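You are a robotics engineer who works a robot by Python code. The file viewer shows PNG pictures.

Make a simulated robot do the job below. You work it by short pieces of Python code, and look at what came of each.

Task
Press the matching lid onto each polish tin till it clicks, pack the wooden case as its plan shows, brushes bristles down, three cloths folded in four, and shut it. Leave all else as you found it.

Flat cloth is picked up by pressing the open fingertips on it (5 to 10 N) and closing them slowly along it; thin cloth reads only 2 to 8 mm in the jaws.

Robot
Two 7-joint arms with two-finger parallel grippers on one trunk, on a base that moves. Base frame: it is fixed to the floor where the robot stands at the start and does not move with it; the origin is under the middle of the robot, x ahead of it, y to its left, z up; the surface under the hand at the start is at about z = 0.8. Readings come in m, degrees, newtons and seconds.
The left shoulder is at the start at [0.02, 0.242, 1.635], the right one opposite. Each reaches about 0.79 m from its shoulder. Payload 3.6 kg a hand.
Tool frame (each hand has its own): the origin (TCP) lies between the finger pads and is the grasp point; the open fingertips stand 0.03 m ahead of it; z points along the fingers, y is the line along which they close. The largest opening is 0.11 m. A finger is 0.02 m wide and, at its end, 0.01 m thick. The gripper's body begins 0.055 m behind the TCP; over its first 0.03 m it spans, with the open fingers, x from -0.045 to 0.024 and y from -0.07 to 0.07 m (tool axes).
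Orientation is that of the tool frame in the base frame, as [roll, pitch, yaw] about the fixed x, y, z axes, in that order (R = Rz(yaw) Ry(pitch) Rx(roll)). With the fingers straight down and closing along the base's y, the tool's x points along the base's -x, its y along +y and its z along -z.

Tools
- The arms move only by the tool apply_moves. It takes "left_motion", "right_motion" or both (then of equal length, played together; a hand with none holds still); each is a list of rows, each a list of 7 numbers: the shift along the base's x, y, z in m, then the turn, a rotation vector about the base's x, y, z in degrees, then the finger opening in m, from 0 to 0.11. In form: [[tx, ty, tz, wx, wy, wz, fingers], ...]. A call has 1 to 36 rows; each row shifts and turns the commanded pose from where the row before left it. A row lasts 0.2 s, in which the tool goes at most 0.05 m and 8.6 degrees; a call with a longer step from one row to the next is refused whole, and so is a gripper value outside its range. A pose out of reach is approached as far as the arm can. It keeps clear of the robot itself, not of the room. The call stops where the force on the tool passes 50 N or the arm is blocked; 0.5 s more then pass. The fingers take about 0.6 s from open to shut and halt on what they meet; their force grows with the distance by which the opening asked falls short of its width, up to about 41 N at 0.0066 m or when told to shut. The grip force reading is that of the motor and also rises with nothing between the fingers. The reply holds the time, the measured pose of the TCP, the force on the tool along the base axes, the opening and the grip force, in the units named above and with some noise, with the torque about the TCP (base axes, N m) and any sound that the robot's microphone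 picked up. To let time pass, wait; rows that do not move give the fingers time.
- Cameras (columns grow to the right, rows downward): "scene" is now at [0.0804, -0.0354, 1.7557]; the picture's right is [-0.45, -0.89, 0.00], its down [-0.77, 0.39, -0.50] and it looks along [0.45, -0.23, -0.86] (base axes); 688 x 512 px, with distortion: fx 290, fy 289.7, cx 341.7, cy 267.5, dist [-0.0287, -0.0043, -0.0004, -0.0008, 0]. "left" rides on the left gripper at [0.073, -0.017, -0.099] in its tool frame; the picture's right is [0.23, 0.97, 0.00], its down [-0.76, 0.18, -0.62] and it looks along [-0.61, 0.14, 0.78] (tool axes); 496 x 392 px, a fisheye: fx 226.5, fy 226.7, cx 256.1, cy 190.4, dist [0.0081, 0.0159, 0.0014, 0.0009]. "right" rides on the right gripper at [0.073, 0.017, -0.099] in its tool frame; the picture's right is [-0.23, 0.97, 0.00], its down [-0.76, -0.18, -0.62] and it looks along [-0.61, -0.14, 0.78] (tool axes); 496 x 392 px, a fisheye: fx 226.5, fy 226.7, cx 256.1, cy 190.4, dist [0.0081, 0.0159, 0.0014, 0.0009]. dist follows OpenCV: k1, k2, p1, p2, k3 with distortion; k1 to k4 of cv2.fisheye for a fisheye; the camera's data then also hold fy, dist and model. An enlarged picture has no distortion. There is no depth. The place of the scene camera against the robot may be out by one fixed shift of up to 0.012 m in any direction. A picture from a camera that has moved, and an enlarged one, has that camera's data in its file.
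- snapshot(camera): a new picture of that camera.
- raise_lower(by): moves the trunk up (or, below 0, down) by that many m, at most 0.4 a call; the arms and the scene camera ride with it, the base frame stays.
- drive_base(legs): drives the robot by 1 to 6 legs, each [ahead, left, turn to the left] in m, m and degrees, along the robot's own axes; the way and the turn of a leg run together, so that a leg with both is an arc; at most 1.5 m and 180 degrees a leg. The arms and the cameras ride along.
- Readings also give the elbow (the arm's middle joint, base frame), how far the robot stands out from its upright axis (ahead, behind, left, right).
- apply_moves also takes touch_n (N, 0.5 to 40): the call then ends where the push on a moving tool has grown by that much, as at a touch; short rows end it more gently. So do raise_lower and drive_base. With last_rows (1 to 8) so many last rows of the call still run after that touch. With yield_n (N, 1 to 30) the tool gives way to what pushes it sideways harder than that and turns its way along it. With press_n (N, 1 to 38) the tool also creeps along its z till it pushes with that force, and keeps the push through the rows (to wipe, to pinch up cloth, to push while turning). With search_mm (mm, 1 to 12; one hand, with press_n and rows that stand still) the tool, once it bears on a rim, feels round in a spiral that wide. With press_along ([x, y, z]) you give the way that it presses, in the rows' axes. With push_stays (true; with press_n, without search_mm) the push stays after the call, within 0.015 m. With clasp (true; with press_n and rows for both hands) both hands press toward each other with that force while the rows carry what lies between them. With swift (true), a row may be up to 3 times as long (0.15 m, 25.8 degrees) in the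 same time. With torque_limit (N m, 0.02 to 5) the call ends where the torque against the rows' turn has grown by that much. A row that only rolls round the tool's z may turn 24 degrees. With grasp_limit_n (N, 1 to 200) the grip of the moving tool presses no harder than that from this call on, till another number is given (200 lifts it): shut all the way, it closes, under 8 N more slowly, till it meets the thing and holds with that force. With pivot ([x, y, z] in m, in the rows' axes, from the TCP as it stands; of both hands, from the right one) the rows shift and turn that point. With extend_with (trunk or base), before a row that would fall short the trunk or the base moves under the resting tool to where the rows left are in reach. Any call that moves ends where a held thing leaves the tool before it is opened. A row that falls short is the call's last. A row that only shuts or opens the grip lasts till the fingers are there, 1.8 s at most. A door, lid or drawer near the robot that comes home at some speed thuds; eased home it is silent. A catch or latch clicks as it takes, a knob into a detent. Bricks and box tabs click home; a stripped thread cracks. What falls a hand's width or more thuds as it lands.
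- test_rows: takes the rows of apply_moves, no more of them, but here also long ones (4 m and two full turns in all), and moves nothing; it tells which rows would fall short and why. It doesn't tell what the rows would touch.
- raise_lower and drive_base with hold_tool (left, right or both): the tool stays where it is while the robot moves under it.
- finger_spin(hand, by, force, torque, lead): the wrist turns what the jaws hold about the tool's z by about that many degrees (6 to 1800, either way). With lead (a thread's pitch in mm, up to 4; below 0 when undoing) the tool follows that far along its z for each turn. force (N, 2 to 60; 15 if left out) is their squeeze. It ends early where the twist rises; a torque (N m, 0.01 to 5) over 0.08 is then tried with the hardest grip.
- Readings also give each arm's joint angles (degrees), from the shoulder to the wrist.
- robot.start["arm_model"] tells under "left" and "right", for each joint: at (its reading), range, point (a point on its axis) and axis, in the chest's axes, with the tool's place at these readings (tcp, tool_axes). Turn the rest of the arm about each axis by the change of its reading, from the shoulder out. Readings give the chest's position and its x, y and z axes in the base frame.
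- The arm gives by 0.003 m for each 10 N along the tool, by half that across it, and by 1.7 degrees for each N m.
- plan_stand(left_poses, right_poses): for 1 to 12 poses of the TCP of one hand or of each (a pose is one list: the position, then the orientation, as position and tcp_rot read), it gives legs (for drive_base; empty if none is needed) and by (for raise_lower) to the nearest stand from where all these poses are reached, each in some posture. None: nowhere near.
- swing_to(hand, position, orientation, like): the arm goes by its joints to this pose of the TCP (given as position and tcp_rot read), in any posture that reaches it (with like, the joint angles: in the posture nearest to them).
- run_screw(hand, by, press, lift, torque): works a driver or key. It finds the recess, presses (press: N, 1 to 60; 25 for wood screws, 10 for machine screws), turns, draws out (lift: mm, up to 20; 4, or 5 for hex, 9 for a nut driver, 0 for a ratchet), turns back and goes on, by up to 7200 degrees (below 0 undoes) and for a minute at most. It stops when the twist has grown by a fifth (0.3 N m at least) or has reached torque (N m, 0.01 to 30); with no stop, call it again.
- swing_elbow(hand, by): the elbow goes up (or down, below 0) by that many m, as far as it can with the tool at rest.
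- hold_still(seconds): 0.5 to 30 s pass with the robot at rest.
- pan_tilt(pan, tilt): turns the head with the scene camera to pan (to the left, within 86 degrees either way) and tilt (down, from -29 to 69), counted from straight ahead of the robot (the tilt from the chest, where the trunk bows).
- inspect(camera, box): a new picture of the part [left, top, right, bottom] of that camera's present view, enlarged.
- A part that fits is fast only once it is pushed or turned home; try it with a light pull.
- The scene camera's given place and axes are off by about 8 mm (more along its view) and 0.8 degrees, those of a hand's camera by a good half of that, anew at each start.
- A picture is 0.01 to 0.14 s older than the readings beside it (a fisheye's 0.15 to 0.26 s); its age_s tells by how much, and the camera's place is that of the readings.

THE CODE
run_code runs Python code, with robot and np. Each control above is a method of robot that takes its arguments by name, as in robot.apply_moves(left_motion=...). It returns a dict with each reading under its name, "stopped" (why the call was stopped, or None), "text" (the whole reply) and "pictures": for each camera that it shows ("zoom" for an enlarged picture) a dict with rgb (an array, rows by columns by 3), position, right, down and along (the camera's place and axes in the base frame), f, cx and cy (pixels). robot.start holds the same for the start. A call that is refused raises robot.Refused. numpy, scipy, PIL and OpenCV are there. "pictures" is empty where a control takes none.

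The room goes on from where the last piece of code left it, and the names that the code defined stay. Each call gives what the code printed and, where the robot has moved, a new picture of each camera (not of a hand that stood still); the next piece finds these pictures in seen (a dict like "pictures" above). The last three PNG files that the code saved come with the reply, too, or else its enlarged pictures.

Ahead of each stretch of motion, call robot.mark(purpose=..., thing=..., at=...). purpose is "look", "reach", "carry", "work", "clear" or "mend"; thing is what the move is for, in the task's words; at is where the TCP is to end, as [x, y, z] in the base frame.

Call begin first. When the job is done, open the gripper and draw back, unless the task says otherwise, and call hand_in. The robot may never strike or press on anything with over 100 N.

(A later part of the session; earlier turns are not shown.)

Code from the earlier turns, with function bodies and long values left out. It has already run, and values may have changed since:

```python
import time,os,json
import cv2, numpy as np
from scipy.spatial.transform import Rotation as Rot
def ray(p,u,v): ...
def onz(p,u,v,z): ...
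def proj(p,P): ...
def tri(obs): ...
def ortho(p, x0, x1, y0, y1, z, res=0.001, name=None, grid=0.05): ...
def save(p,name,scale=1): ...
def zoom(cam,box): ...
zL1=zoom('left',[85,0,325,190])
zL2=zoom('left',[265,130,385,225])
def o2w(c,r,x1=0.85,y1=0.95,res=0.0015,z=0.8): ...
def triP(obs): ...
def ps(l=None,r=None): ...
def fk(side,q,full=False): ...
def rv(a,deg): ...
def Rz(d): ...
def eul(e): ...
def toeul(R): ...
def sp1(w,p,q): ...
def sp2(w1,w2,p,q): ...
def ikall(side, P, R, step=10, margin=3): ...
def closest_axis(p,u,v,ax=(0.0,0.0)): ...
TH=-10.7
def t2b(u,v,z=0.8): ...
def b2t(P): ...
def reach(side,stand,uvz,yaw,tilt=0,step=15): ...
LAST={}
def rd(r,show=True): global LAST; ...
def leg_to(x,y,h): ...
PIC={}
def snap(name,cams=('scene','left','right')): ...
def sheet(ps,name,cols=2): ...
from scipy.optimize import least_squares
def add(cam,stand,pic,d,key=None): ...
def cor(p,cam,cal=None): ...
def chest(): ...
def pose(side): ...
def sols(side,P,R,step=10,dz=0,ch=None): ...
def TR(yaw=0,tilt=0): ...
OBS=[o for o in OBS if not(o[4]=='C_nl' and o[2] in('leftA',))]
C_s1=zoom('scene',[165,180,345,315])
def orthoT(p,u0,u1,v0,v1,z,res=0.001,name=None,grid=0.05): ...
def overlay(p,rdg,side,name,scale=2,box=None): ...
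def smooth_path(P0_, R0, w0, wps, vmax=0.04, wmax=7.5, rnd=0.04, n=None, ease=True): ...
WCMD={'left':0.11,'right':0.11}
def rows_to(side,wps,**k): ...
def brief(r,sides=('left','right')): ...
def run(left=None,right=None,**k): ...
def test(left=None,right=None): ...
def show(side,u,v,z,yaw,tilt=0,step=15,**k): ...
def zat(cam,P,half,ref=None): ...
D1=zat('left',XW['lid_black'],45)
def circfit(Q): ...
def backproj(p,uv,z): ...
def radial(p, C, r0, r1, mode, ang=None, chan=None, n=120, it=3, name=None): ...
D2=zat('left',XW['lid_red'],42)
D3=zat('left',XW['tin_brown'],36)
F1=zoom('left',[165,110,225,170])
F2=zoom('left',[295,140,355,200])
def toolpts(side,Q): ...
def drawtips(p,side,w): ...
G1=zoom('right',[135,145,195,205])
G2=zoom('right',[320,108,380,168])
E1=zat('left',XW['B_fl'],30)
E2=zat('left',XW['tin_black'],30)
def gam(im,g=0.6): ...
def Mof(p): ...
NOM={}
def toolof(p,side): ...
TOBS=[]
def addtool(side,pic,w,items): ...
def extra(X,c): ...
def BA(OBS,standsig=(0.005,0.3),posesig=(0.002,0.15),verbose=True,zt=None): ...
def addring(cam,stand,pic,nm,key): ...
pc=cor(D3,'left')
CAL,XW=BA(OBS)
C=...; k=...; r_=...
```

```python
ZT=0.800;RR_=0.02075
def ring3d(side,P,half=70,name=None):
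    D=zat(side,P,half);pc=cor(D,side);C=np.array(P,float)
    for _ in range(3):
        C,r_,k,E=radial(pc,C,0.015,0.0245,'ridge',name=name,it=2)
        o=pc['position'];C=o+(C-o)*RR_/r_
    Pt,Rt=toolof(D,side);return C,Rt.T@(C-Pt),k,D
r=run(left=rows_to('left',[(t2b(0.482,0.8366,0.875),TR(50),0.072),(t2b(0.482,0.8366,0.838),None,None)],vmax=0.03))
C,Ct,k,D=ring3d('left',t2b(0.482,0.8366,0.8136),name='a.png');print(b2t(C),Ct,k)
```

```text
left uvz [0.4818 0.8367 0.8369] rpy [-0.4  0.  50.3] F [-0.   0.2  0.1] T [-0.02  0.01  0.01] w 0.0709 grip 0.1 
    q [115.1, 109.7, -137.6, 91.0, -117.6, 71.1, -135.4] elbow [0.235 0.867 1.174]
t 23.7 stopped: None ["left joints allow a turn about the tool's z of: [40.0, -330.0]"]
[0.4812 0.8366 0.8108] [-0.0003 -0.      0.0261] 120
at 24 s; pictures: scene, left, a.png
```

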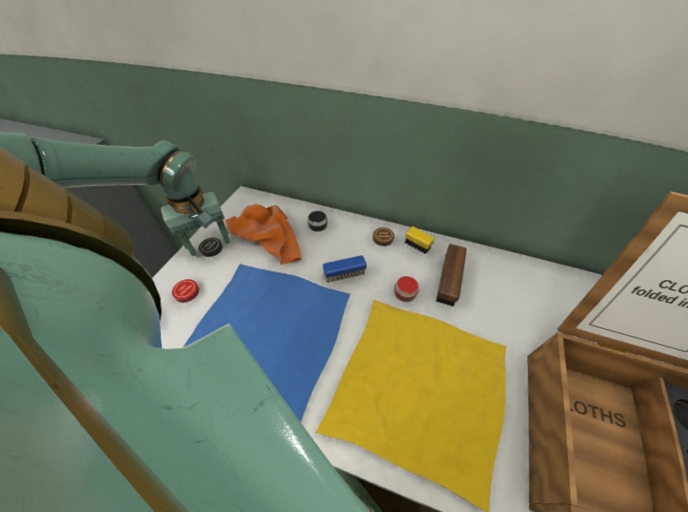

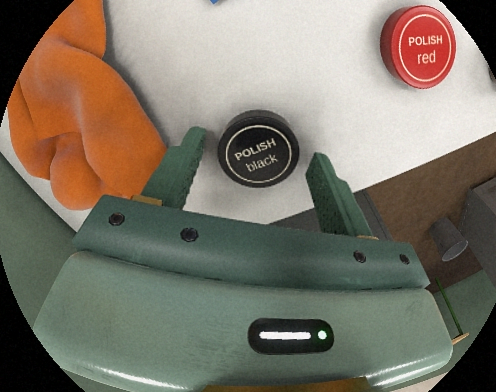

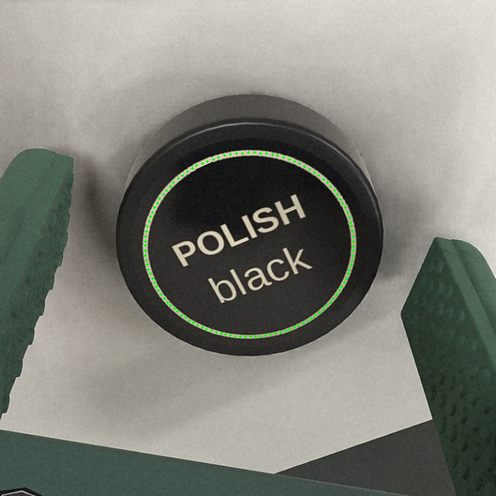

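```python
D1b=D
r=run(left=[[0,0,-0.002,0,0,0,0.072]]*8,touch_n=2.5)
C,Ct,k,D=ring3d('left',C);print(b2t(C),Ct,k)
```

```text
left uvz [0.4826 0.8366 0.8297] rpy [-0.2  0.1 50.2] F [0.7 0.1 0.9] T [0.05 0.02 0.  ] w 0.0709 grip 0.2 
    q [108.4, 106.1, -136.8, 89.8, -111.4, 64.1, -132.8] elbow [0.25  0.866 1.189]
t 25.4 stopped: stopped in row 6 (left hand): the force on the tool changed by as much as was asked; the commanded pose now lies on the row's line, as far along as the tool got ["left joints allow a turn about the tool's z of: [40.0, -330.0]", "stopped in row 6 (left hand): the force on the tool changed by as much as was asked; the commanded pose now lies on the row's line, as far along as the tool got"]
[0.4814 0.8363 0.8138] [0.0001 0.0004 0.0159] 120
at 25 s; pictures: scene, left, 108_zoom.png
```

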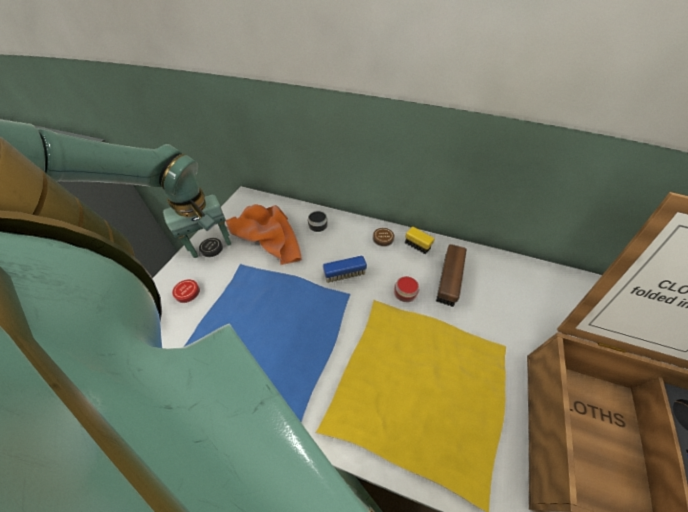

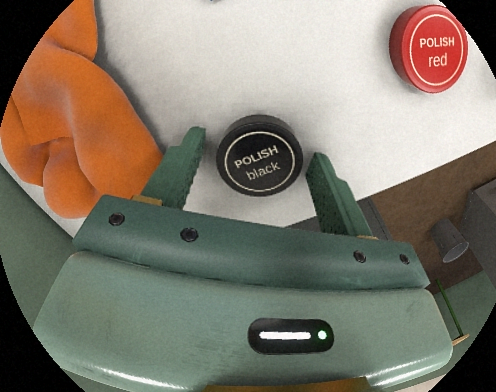

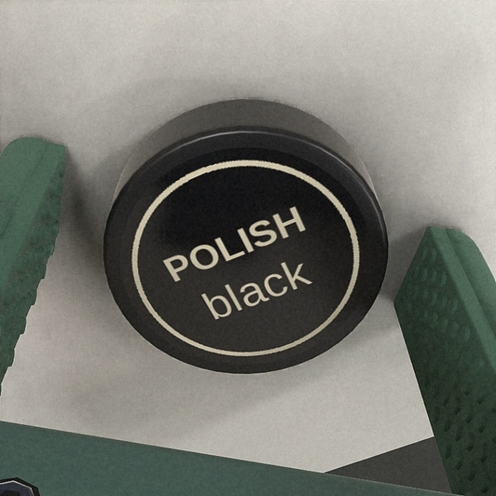

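```python
def grip(side,dz=0.0,w=0.0,**k):
    rows=([[0,0,dz,0,0,0,WCMD[side]]] if dz else [])+[[0,0,0,0,0,0,w]]*2
    return run(**{side:rows},**k)
r=grip('left',0.0015)
robot.mark(purpose='carry',thing='black lid onto the black polish tin',at=t2b(0.65,0.621,0.848).tolist())
P,R=pose('left')
r=run(left=rows_to('left',[(P+[0,0,0.085],None,None),(t2b(0.65,0.621,0.94),TR(15),None)],rnd=0.04))
time.sleep(0.6)
Pt,Rt=pose('left');C,Ct,k,D=ring3d('left',Pt+Rt@[0,0,0.0175]);print('lid in hand',Ct,k)
D4=zat('left',XW['tin_black'],45)
sheet([D,D4],'a.png')
```

```text
left uvz [0.4816 0.8363 0.8317] rpy [-0.2  0.3 50.3] F [ 0.2 -0.1 -0.5] T [0.   0.03 0.  ] w 0.0521 grip 41.3 
    q [105.6, 106.0, -134.4, 90.6, -111.1, 63.6, -132.0] elbow [0.249 0.865 1.192]
t 26.7 stopped: None ["left joints allow a turn about the tool's z of: [40.0, -330.0]"]
left uvz [0.6503 0.6211 0.9391] rpy [ 0.4 -0.1 14.9] F [ 0.   0.  -0.3] T [-0.    0.01  0.  ] w 0.0521 grip 40.8 
    q [96.9, 70.5, -108.5, 78.4, -110.6, 85.5, -154.7] elbow [0.409 0.757 1.216]
t 29.4 stopped: None ["left joints allow a turn about the tool's z of: [20.0, -330.0]"]
lid in hand [-0.0006 -0.0002  0.0174] 120
at 29 s; pictures: scene, left, a.png
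```

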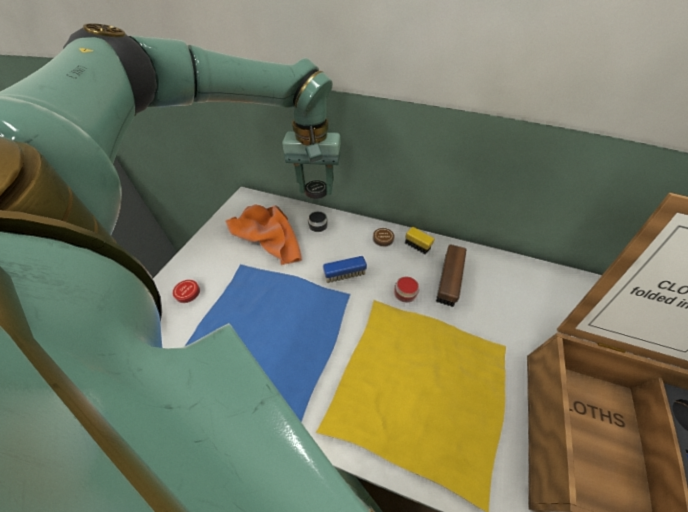

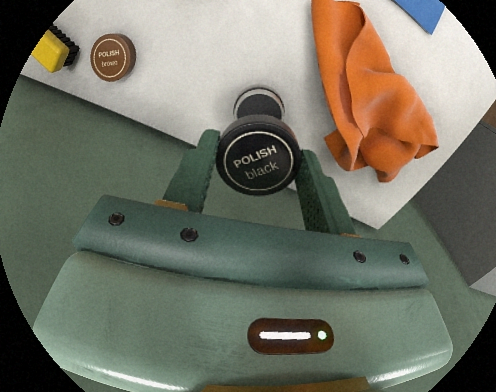

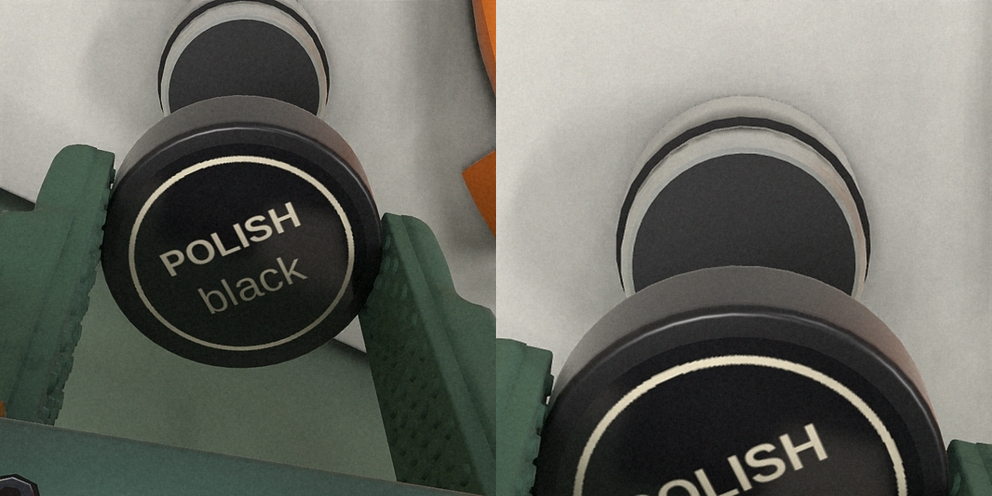

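```python
for z in(0.828,0.830,0.832):
    c0=XW['tin_black'].copy();c0[2]=z
    C,r_,k,_=radial(cor(D4,'left'),c0,0.017,0.0245,'up',ang=(90,280),name='a.png');print(z,'hand',b2t(C),r_,k)
    C,r_,k,_=radial(cor(C_s1,'scene'),c0,0.017,0.026,'up',name='b.png');print('    scene',b2t(C),r_,k)
    C,r_,k,_=radial(cor(E2,'left'),c0,0.017,0.028,'up',ang=(-20,200));print('    E2',b2t(C),r_,k)
    c0=XW['tin_brown'].copy();c0[2]=z
    C,r_,k,_=radial(cor(D3,'left'),c0,0.012,0.026,'up',chan=lambda im:im[...,2]);print('    brown',b2t(C),r_,k)
Cb,Ct2,k,Db=ring3d('left',XW['lid_brown'],35);print('brown lid',b2t(Cb),k)
O1=zoom('left',[290,0,470,200])
Ss=zoom('scene',[290,170,345,240]);sheet([Ss,O1],'c.png')
```

```text
0.828 hand [0.652  0.6226 0.828 ] 0.021961625789288033 118
    scene [0.6528 0.6245 0.828 ] 0.02233233859545166 106
    E2 [0.6503 0.6235 0.828 ] 0.02206471918938011 92
    brown [0.2507 0.8396 0.828 ] 0.022253610926246708 116
0.83 hand [0.6514 0.6223 0.83  ] 0.021749830066754967 116
    scene [0.6508 0.6235 0.83  ] 0.02226935982602872 103
    E2 [0.6483 0.625  0.83  ] 0.021848141067042918 90
    brown [0.2529 0.8388 0.83  ] 0.022008288883555327 115
0.832 hand [0.6508 0.6219 0.832 ] 0.021548173610444404 113
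    scene [0.6487 0.6225 0.832 ] 0.02216828570705914 106
    E2 [0.6462 0.6265 0.832 ] 0.02159889708279914 91
    brown [0.255 0.838 0.832] 0.021761683161189753 115
brown lid [0.6634 0.4481 0.8117] 120
at 29 s; pictures: a.png, b.png, c.png
```

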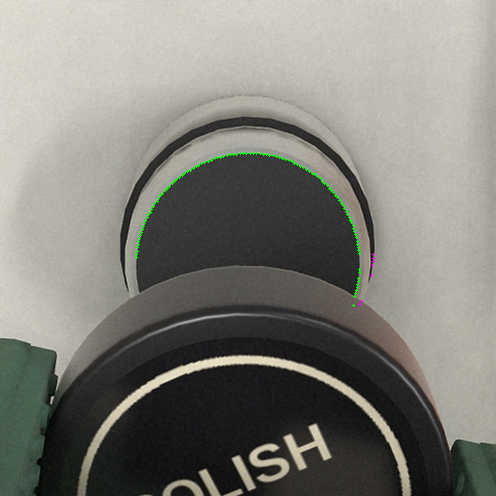

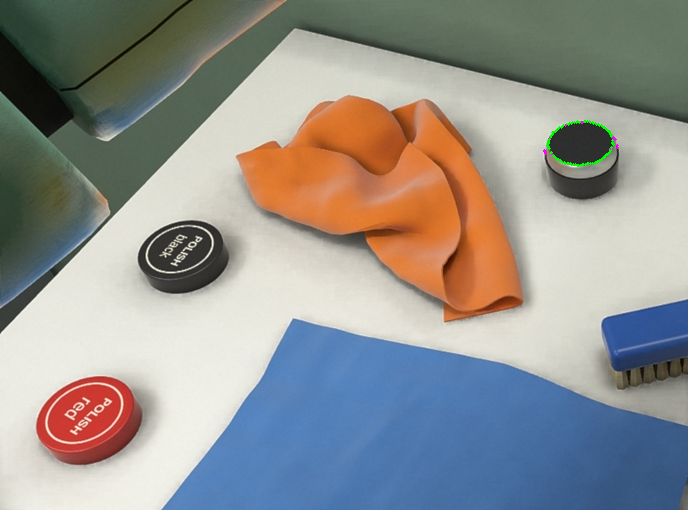

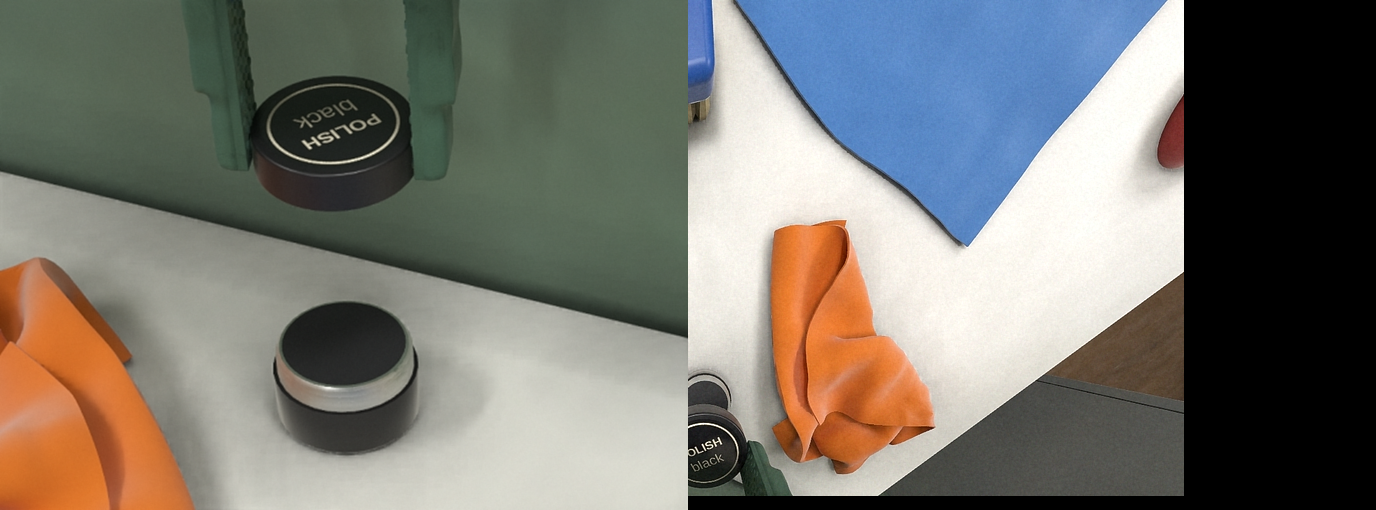

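```python
robot.mark(purpose='carry',thing='black lid onto the black polish tin',at=t2b(0.6513,0.6226,0.848).tolist())
r=run(left=rows_to('left',[(t2b(0.6513,0.6226,0.90),TR(15),None),(t2b(0.6513,0.6226,0.865),None,None)],vmax=0.025))
time.sleep(0.5)
Pt,Rt=pose('left');D=zat('left',Pt+Rt@[0,0,0.035],60);Ss=zoom('scene',[295,190,340,240]);print(b2t(toolof(D,'left')[0]),toeul(Rz(-TH)@toolof(D,'left')[1]))
def drawcirc(p,cam,circles):
    im=gam(p,0.75).copy();pc=cor(p,cam);t=np.linspace(0,6.2832,90)
    for C,r_,col in circles:
        for q in proj(pc,np.array(C)+r_*np.c_[np.cos(t),np.sin(t),0*t]): cv2.circle(im,(int(round(q[0])),int(round(q[1]))),1,col,-1)
    return im
sheet([gam(Ss,0.75),drawcirc(D,'left',[(t2b(0.652,0.6226,0.828),0.022,(0,255,0))])],'a.png')
```

```text
left uvz [0.651  0.6221 0.8658] rpy [-0.1 -0.2 14.9] F [ 0.2 -0.2 -0.1] T [0.02 0.04 0.01] w 0.0521 grip 40.6 
    q [85.8, 65.6, -107.7, 71.1, -105.6, 73.9, -152.8] elbow [0.42  0.738 1.187]
t 30.8 stopped: None ["left joints allow a turn about the tool's z of: [20.0, -330.0]"]
[0.6509 0.6217 0.8656] [ 179.893    -0.1669 -165.1156]
at 31 s; pictures: scene, left, a.png
```

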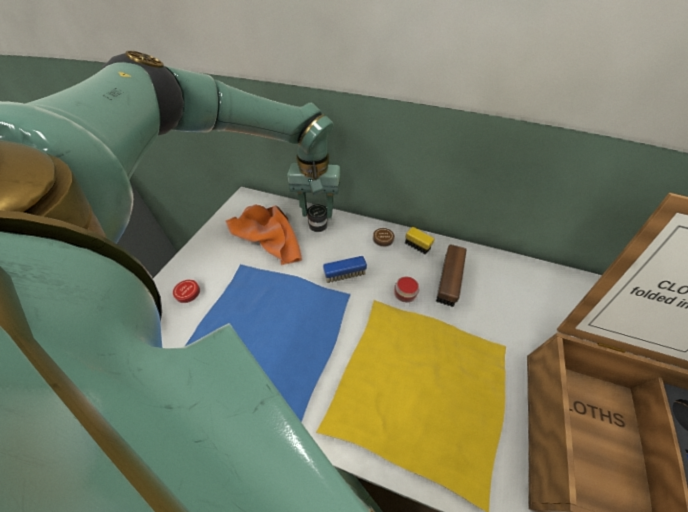

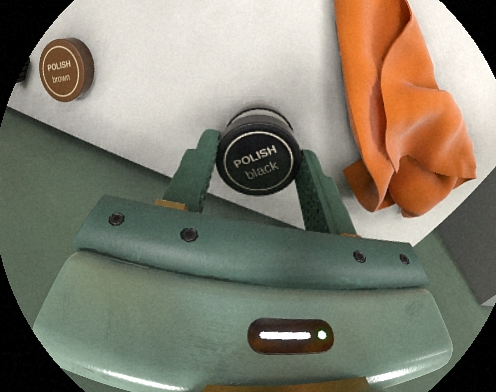

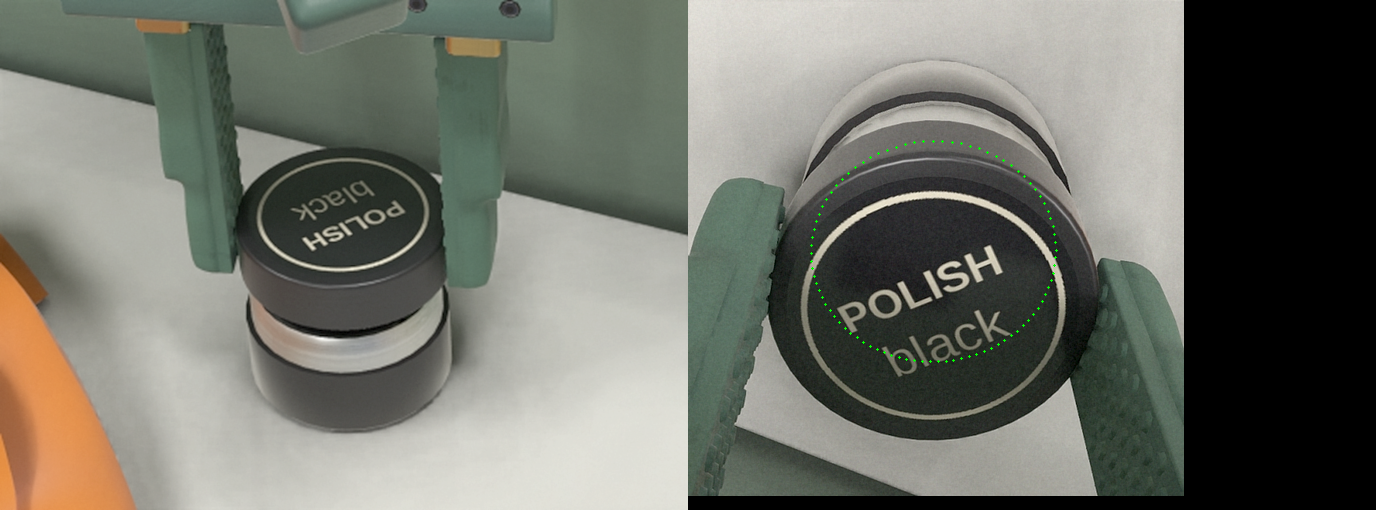

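```python
robot.mark(purpose='work',thing='press the black lid onto its tin',at=t2b(0.6513,0.6226,0.847).tolist())
d=t2b(0.0003,0.0008,-0.003)
r=run(left=[[*d,0,0,0,0]]+[[0,0,-0.002,0,0,0,0]]*10,touch_n=5)
```

```text
left uvz [0.6518 0.6229 0.8515] rpy [-0.1 -0.1 14.9] F [ 0.  -0.1  1.3] T [ 0.03 -0.    0.  ] w 0.0521 grip 41.3 
    q [83.5, 64.4, -107.3, 69.0, -104.5, 71.8, -153.0] elbow [0.422 0.732 1.179]
t 33.1 stopped: stopped in row 9 (left hand): the force on the tool changed by as much as was asked; the commanded pose now lies on the row's line, as far along as the tool got ["left joints allow a turn about the tool's z of: [20.0, -330.0]", "stopped in row 9 (left hand): the force on the tool changed by as much as was asked; the commanded pose now lies on the row's line, as far along as the tool got"]
at 33 s; pictures: scene, left
```

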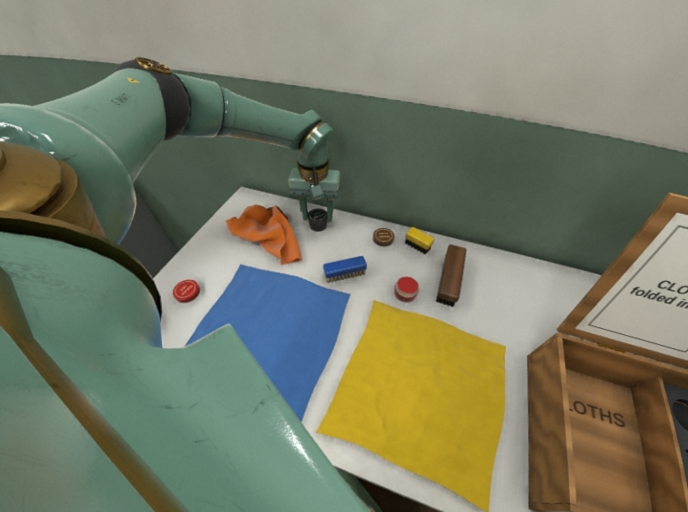

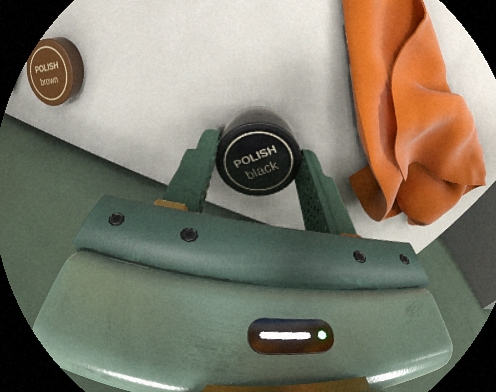

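```python
r=run(left=[[0,0,-0.0015,0,0,0,0]]*10,touch_n=35)
time.sleep(0.4)
Pt,Rt=pose('left');C,Ct,k,D=ring3d('left',Pt+Rt@[0,0,0.0175],60);print('lid',b2t(C),Ct,k)
Ss=zoom('scene',[295,195,340,240]);sheet([gam(Ss,0.75),gam(D,0.75)],'a.png')
```

```text
left uvz [0.6516 0.6229 0.8503] rpy [-0.2  0.2 15.1] F [-2.6  3.5 30.7] T [ 0.01  0.14 -0.01] w 0.0521 grip 40.6 
    q [82.9, 63.8, -107.0, 68.0, -104.2, 71.4, -153.1] elbow [0.423 0.73  1.178]
t 35.3 stopped: None ["left joints allow a turn about the tool's z of: [20.0, -330.0]", 'heard: snap']
lid [0.6517 0.6228 0.833 ] [-0.0005 -0.0001  0.0172] 120
at 35 s; pictures: scene, a.png
```

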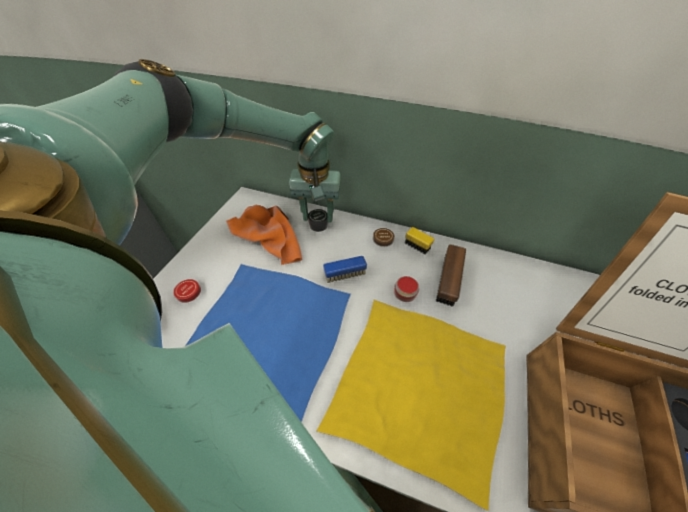

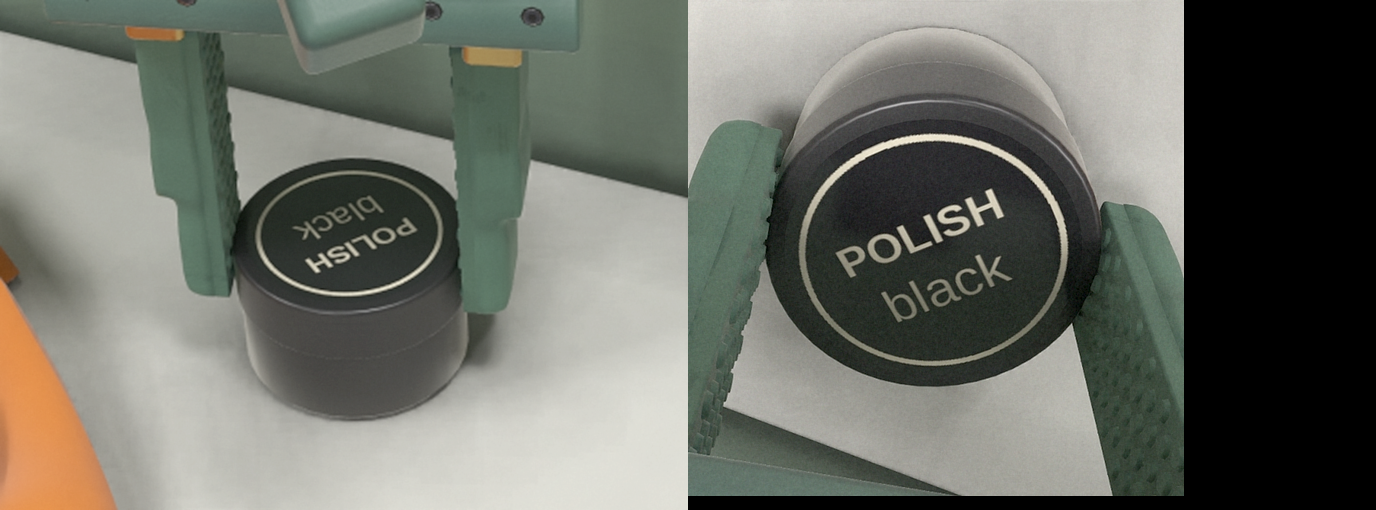

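```python
robot.mark(purpose='carry',thing='black polish tin, lifted by its lid as a check',at=t2b(0.60,0.555,0.851).tolist())
rw=[[0,0,0.008,0,0,0,0],[0,0,0.0058,0,0,0,0]]+rows_to('left',[(t2b(0.6516,0.6229,0.875),TR(15),None),(t2b(0.60,0.555,0.875),TR(10),None),(t2b(0.60,0.555,0.858),None,None)],vmax=0.03,rnd=0.015)
r=run(left=rw)
time.sleep(0.3)
Ss=zoom('scene',[305,205,375,270])
```

```text
left uvz [0.5994 0.5547 0.8573] rpy [-0.2 -0.2  9.9] F [ 0.  -0.1 -0.8] T [0.01 0.   0.01] w 0.0521 grip 40.4 
    q [85.4, 65.3, -107.7, 87.6, -114.4, 73.3, -138.5] elbow [0.421 0.736 1.185]
t 37.3 stopped: None ["left joints allow a turn about the tool's z of: [30.0, -320.0]"]
at 37 s; pictures: scene, left, 134_zoom.png
```

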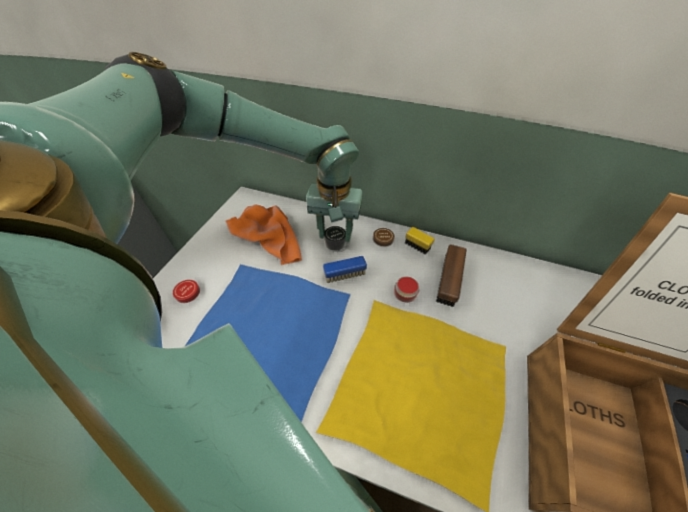

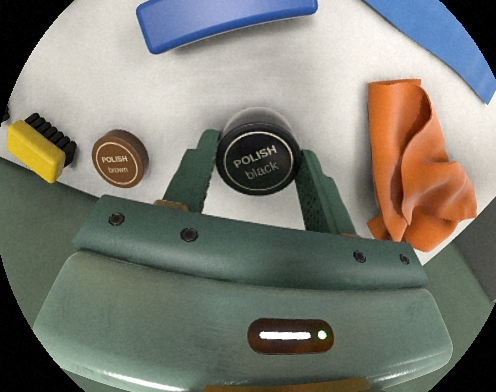

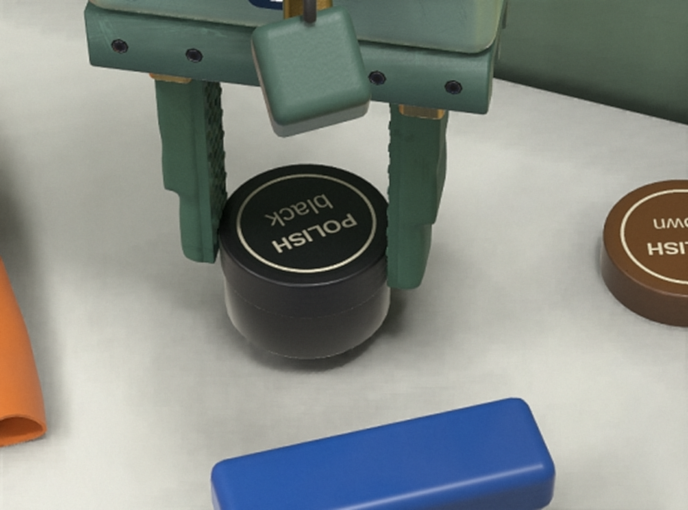

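```python
Cb,Ct2,k,Db=ring3d('left',XW['lid_brown'],35);print('brown lid',b2t(Cb),k)
Dd=zoom('left',[0,100,160,200]);_=orthoT(cor(Dd,'left'),0.60,0.74,0.30,0.50,0.835,0.0003,'a.png',0.02)
r=run(left=[[0,0,-0.002,0,0,0,0]]*6,touch_n=2.5)
POS={'black':pose('left')[0].copy()}
robot.mark(purpose='clear',thing='black polish tin',at=t2b(0.60,0.555,0.885).tolist())
r=run(left=[[0,0,0,0,0,0,0.064]])
```

```text
brown lid [0.6623 0.4482 0.8098] 120
left uvz [0.6002 0.5548 0.8509] rpy [-0.2 -0.2  9.9] F [ 0.  -0.2 -0.8] T [0.02 0.   0.01] w 0.0521 grip 40.4 
    q [84.4, 64.7, -107.6, 86.5, -114.0, 72.3, -138.5] elbow [0.422 0.733 1.182]
t 38.9 stopped: stopped in row 6 (left hand): the force on the tool changed by as much as was asked; the commanded pose now lies on the row's line, as far along as the tool got ["left joints allow a turn about the tool's z of: [30.0, -320.0]", "stopped in row 6 (left hand): the force on the tool changed by as much as was asked; the commanded pose now lies on the row's line, as far along as the tool got"]
left uvz [0.5997 0.5553 0.8511] rpy [-0.2 -0.2  9.9] F [ 0.  -0.1  0. ] T [0.01 0.   0.  ] w 0.0644 grip 0.1 
    q [84.4, 64.8, -107.6, 86.7, -114.1, 72.3, -138.4] elbow [0.422 0.734 1.182]
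t 39.8 stopped: None ["left joints allow a turn about the tool's z of: [30.0, -320.0]"]
at 40 s; pictures: scene, left, a.png
```

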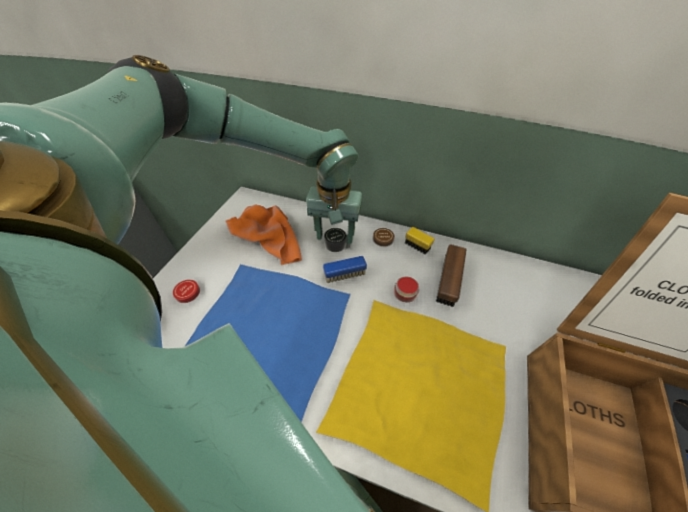

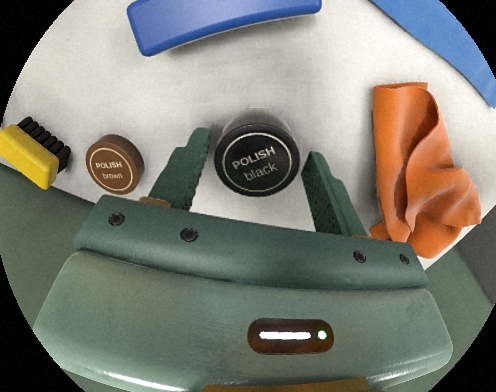

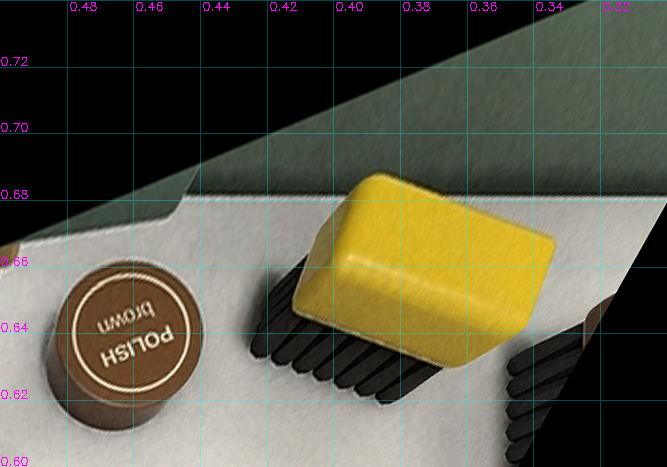

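```python
robot.mark(purpose='reach',thing='brown lid',at=t2b(0.663,0.449,0.8315).tolist())
r=run(left=rows_to('left',[(t2b(0.60,0.555,0.89),None,0.064),(t2b(0.663,0.449,0.89),TR(7),0.064),(t2b(0.663,0.449,0.868),None,None)],vmax=0.035,rnd=0.015))
time.sleep(0.5)
Cb,Ct,k,Db=ring3d('left',t2b(0.663,0.448,0.8135),50);print('brown lid',b2t(Cb),Ct,k)
Ss=zoom('scene',[355,200,440,265])
```

```text
left uvz [0.663  0.4493 0.8676] rpy [-0.1 -0.1  7. ] F [ 0.   0.  -0.1] T [0.   0.   0.01] w 0.0644 grip 0.1 
    q [85.4, 43.5, -104.1, 62.8, -109.7, 79.2, -147.8] elbow [0.463 0.626 1.17 ]
t 41.9 stopped: None ["left joints allow a turn about the tool's z of: [20.0, -330.0]"]
brown lid [0.6624 0.4485 0.8123] [ 0.0004 -0.0003  0.055 ] 120
at 42 s; pictures: scene, left, 144_zoom.png, 145_zoom.png
```

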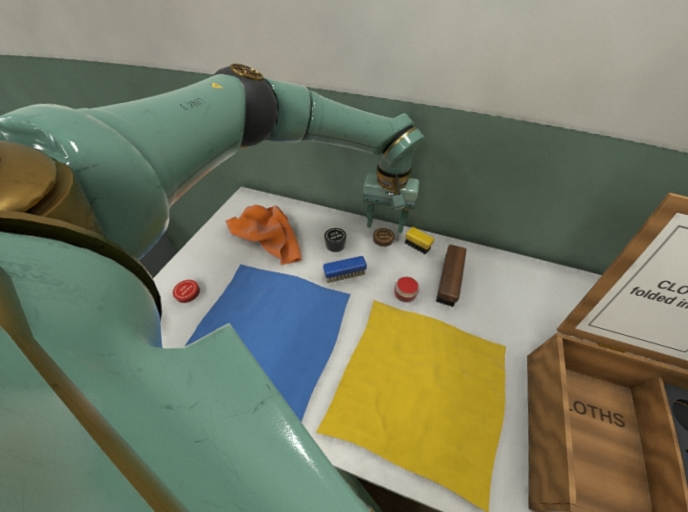

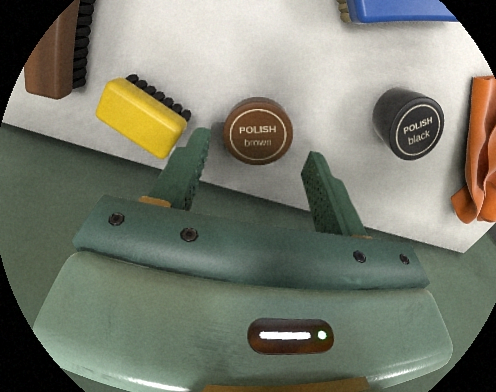

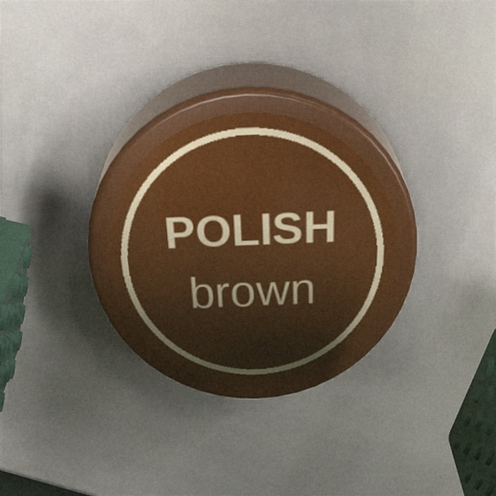

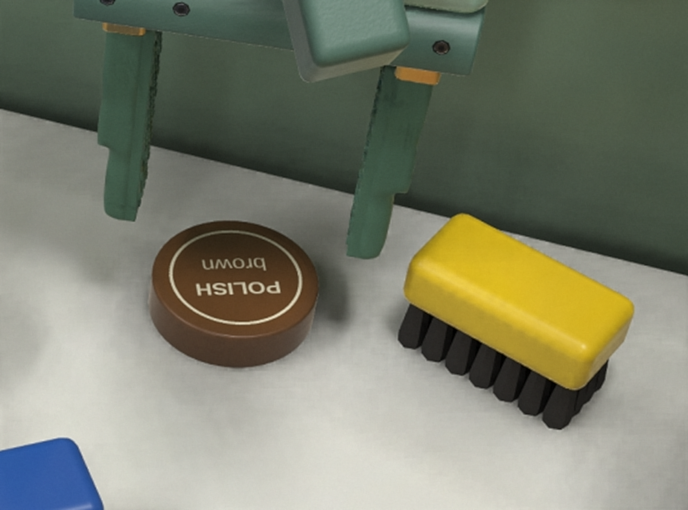

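```python
Dd2=zoom('left',[85,60,205,175]);Dd2s=Ss
r=run(left=rows_to('left',[(t2b(0.6626,0.4487,0.8315),TR(7),None)],vmax=0.014))
r=grip('left')
robot.mark(purpose='carry',thing='brown lid onto the brown polish tin',at=t2b(0.252,0.839,0.851).tolist())
r=run(left=rows_to('left',[(t2b(0.66,0.4487,0.88),None,None),(t2b(0.62,0.46,0.93),None,None)],rnd=0.02))
r=rd(robot.drive_base(legs=[[0,0,16]]),False);brief(r);print(r['robot x, y, heading'])
W=[(t2b(0.45,0.78,0.94),TR(45),None),(t2b(0.252,0.839,0.94),TR(70),None)]
test(left=rows_to('left',W+[(t2b(0.252,0.839,0.84),None,None)],rnd=0.1));show('left',0.252,0.839,0.85,70)
```

```text
left uvz [0.6625 0.4486 0.8317] rpy [-0.1 -0.2  7. ] F [-0.1  0.1  0. ] T [-0.01 -0.01  0.01] w 0.0644 grip 0.0 
    q [80.8, 40.7, -103.3, 57.3, -108.4, 75.3, -148.7] elbow [0.46  0.613 1.148]
t 43.0 stopped: None ["left joints allow a turn about the tool's z of: [20.0, -330.0]"]
left uvz [0.6625 0.4483 0.832 ] rpy [0.2 0.1 7. ] F [-0.2  0.6  1.4] T [0.04 0.02 0.02] w 0.0525 grip 41.2 
    q [80.8, 40.9, -103.2, 57.8, -108.6, 74.9, -148.2] elbow [0.46  0.614 1.149]
t 44.0 stopped: None ["left joints allow a turn about the tool's z of: [20.0, -330.0]"]
left uvz [0.6204 0.4607 0.9297] rpy [0.2 0.1 7. ] F [ 0.  -0.2 -0.3] T [0.03 0.01 0.  ] w 0.0525 grip 41.1 
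    q [94.2, 54.4, -105.7, 84.9, -114.7, 85.6, -139.2] elbow [0.451 0.681 1.208]
t 45.5 stopped: None ["left joints allow a turn about the tool's z of: [30.0, -330.0]"]
left uvz [0.5735 0.6297 0.9303] rpy [ 0.2  0.1 23. ] F [ 0.1 -0.3 -0.3] T [0.03 0.01 0.  ] w 0.0525 grip 41.3 
    q [94.2, 54.4, -105.7, 85.1, -114.7, 85.6, -139.1] elbow [0.351 0.796 1.208]
right uvz [0.2968 0.0399 1.0097] rpy [-0.2 -0.1 -3.8] F [ 0.2 -0.4  0.1] T [0.05 0.03 0.  ] w 0.1099 grip 0.1 
    q [75.1, 65.2, -70.5, 129.5, 122.7, -117.3, 93.8] elbow [ 0.092 -0.164  1.176]
t 46.9 stopped: None []
[0.06, 0.3775, -22.8]
TEST: every row is in reach
left (0.252, 0.839, 0.85) 70 0
    [ 122.  135. -137.  124. -149.   93. -126.] [-0.03  0.87  1.12]
    [ 108.  126. -135.  124. -139.   77. -113.] [0.   0.9  1.17]
    [  90.  118. -127.  124. -132.   62. -101.] [0.04 0.91 1.22]
    [  62.  111. -110.  124. -126.   48.  -89.] [0.09 0.92 1.27]
    [  26.  110.  -84.  124. -125.   33.  -75.] [0.14 0.91 1.3 ]
    [  -7.  114.  -61.  124. -132.   19.  -52.] [0.2  0.89 1.32]
    [-45. 130. -44. 124. 126.  18.  65.] [0.31 0.82 1.32]
    [-58. 140. -43. 124. 109.  31.  82.] [0.35 0.77 1.3 ]
at 47 s; pictures: scene, right, left, 147_zoom.png
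```

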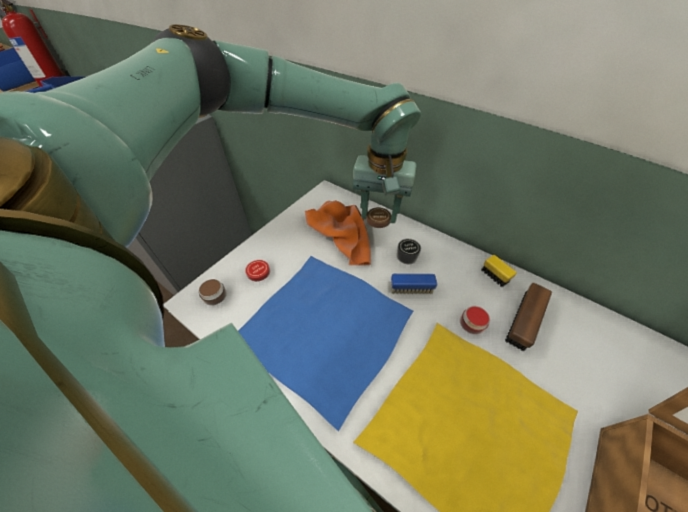

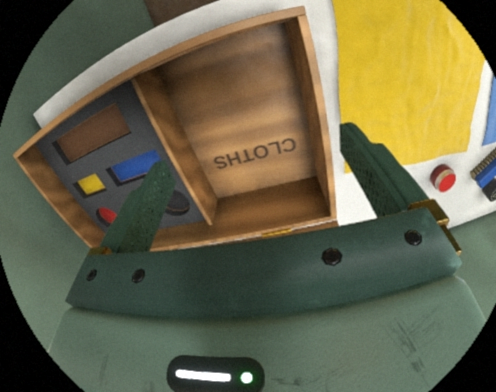

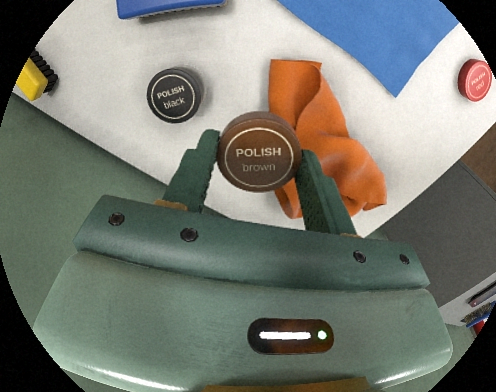

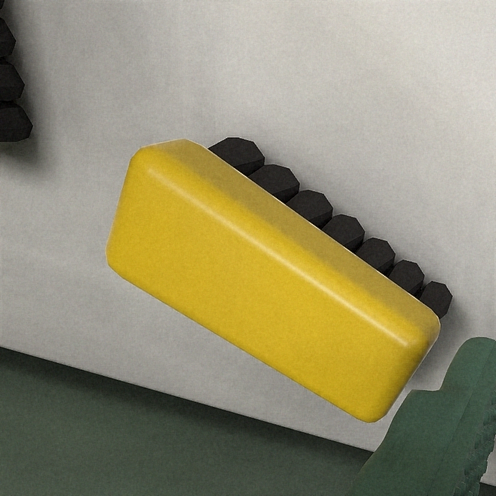

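```python
snap('A3');O2=zoom('left',[240,40,410,230]);Rc1=zoom('right',[10,60,240,260]);Rc2=zoom('right',[120,0,360,250])
W=[(t2b(0.42,0.79,0.94),TR(35),None),(t2b(0.252,0.839,0.94),TR(45),None)]
r=run(left=rows_to('left',W,rnd=0.1))
time.sleep(0.6)
def tinfit(side,P,chan=None,mode='up'):
    Pt,Rt=pose(side);C,Ct,k,D=ring3d(side,Pt+Rt@[0,0,0.0175]);print('lid in hand',Ct,k)
    D4=zat(side,P,45);pc=cor(D4,side);a=np.degrees(np.arctan2(*(pc['position']-P)[1::-1]))
    c0=np.array(P,float);c0[2]=0.828
    C,r_,k,_=radial(pc,c0,0.017,0.0245,mode,ang=(a-92,a+92),name='a.png',chan=chan);print('tin',b2t(C),r_,k)
    o=pc['position'];C2=o+(C-o)*0.02196/r_;print('by size',b2t(C2))
    return C,Ct
C,Ct=tinfit('left',t2b(0.252,0.839,0.828),chan=lambda im:im[...,2])
```

```text
left uvz [0.2516 0.8389 0.9399] rpy [-0.1  0.1 45. ] F [ 0.3 -0.5 -0.2] T [0.06 0.03 0.01] w 0.0525 grip 40.7 
    q [90.5, 128.6, -108.7, 133.4, -128.2, 83.7, -140.5] elbow [-0.013  0.897  1.233]
t 49.6 stopped: None ["left joints allow a turn about the tool's z of: [40.0, -350.0]"]
lid in hand [ 0.0008 -0.0002  0.0196] 120
tin [0.248 0.84  0.828] 0.02209319084524881 120
by size [0.2478 0.8396 0.8293]
at 50 s; pictures: scene, left, a.png
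```

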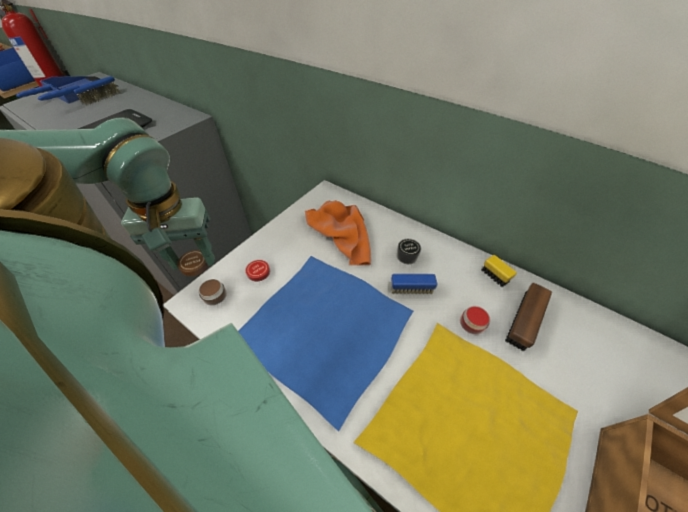

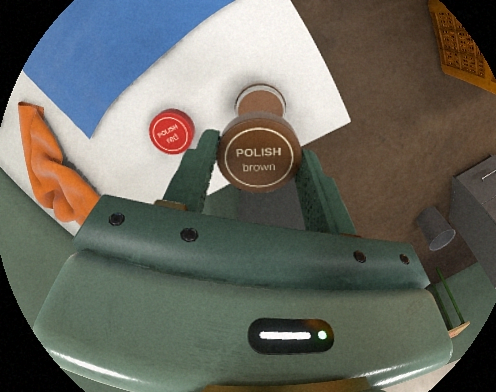

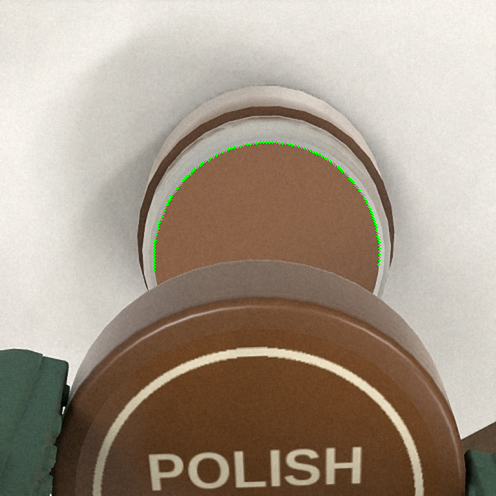

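```python
def setlid(C,Ct,R):
    T=C-R@np.array([Ct[0],Ct[1],0]);z0=0.828+0.014+Ct[2]+0.005
    r=run(left=rows_to('left',[([T[0],T[1],0.90],R,None),([T[0],T[1],z0],None,None)],vmax=0.025))
    time.sleep(0.3);Pt,_=toolof(robot.snapshot(camera='left')['pictures']['left'],'left');d=T-Pt;print('corr',b2t(d)[:2])
    r=run(left=[[d[0],d[1],-0.003,0,0,0,0]]+[[0,0,-0.002,0,0,0,0]]*10,touch_n=5)
    print('expected contact z',0.8341+Ct[2])
setlid(C,Ct,TR(45))
Ss=zoom('scene',[185,255,240,315])
```

```text
left uvz [0.2491 0.8414 0.8664] rpy [ 0.3  0.  45. ] F [ 0.  -0.2  0. ] T [0.03 0.01 0.01] w 0.0525 grip 40.8 
    q [97.4, 124.0, -127.3, 126.2, -133.9, 72.1, -134.6] elbow [0.007 0.904 1.205]
t 51.1 stopped: None ["left joints allow a turn about the tool's z of: [50.0, -340.0]"]
corr [-0.0001 -0.0002]
left uvz [0.2493 0.8406 0.8629] rpy [ 0.3  0.  45. ] F [ 0.6 -0.1  0.8] T [-0.02  0.02  0.  ] w 0.0525 grip 40.3 
    q [97.4, 123.4, -128.2, 125.8, -134.1, 71.2, -133.8] elbow [0.01  0.904 1.204]
t 52.4 stopped: stopped in row 4 (left hand): the force on the tool changed by as much as was asked; the commanded pose now lies on the row's line, as far along as the tool got ["left joints allow a turn about the tool's z of: [50.0, -340.0]", "stopped in row 4 (left hand): the force on the tool changed by as much as was asked; the commanded pose now lies on the row's line, as far along as the tool got"]
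expected contact z 0.8536573380569932
at 52 s; pictures: scene, left, 169_zoom.png
```

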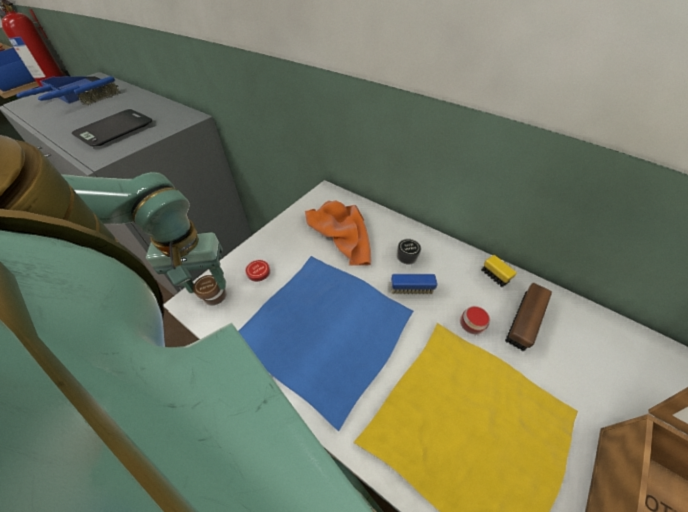

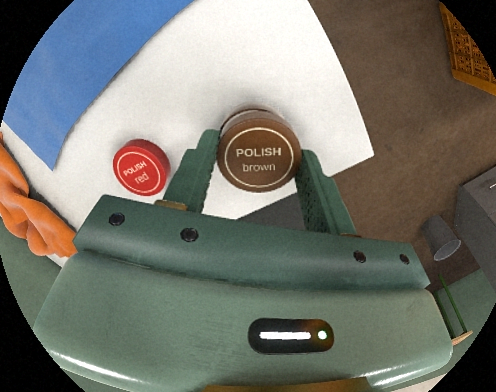

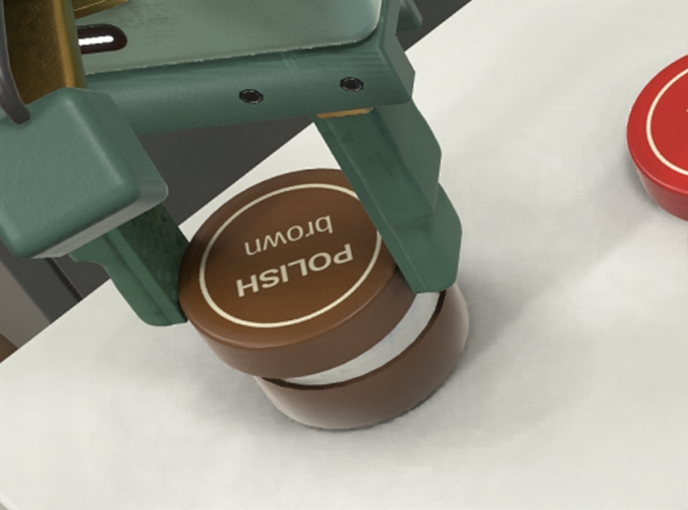

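```python
Pt,Rt=pose('left');Cl,Ct,k,D=ring3d('left',Pt+Rt@[0,0,0.0196],60);print('lid',b2t(Cl),Ct)
pc=cor(D,'left');a=np.degrees(np.arctan2(*(pc['position']-Cl)[1::-1]))
for z in(0.819,):
    C2,r_,k,_=radial(pc,t2b(0.248,0.84,z),0.022,0.0275,'up',ang=(a-55,a+55),name='b.png');print('shoulder',b2t(C2),r_,k)
Cs,rs,k,_=radial(cor(Ss,'scene'),Cl,0.015,0.0245,'ridge');print('scene lid',b2t(Cs),rs,k)
A3s=PIC['A3']['scene']
sheet([drawcirc(Ss,'scene',[(Cs*[1,1,0]+[0,0,0.819],0.0255,(0,255,0)),(Cs*[1,1,0]+[0,0,0.80],0.0255,(0,255,255)),(Cs-[0,0,0.014],0.0265,(255,0,255))]),
 drawcirc(D,'left',[(Cl*[1,1,0]+[0,0,0.819],0.0255,(0,255,0)),(Cl*[1,1,0]+[0,0,0.80],0.0255,(0,255,255)),(Cl-[0,0,0.014],0.0265,(255,0,255))])],'a.png')
```

```text
lid [0.2483 0.8393 0.8434] [ 0.0009 -0.0001  0.0193]
shoulder [0.2556 0.8518 0.819 ] 0.02424123071479361 120
scene lid [0.2506 0.8395 0.8434] 0.020717483427168178 111
at 52 s; pictures: b.png, a.png
```

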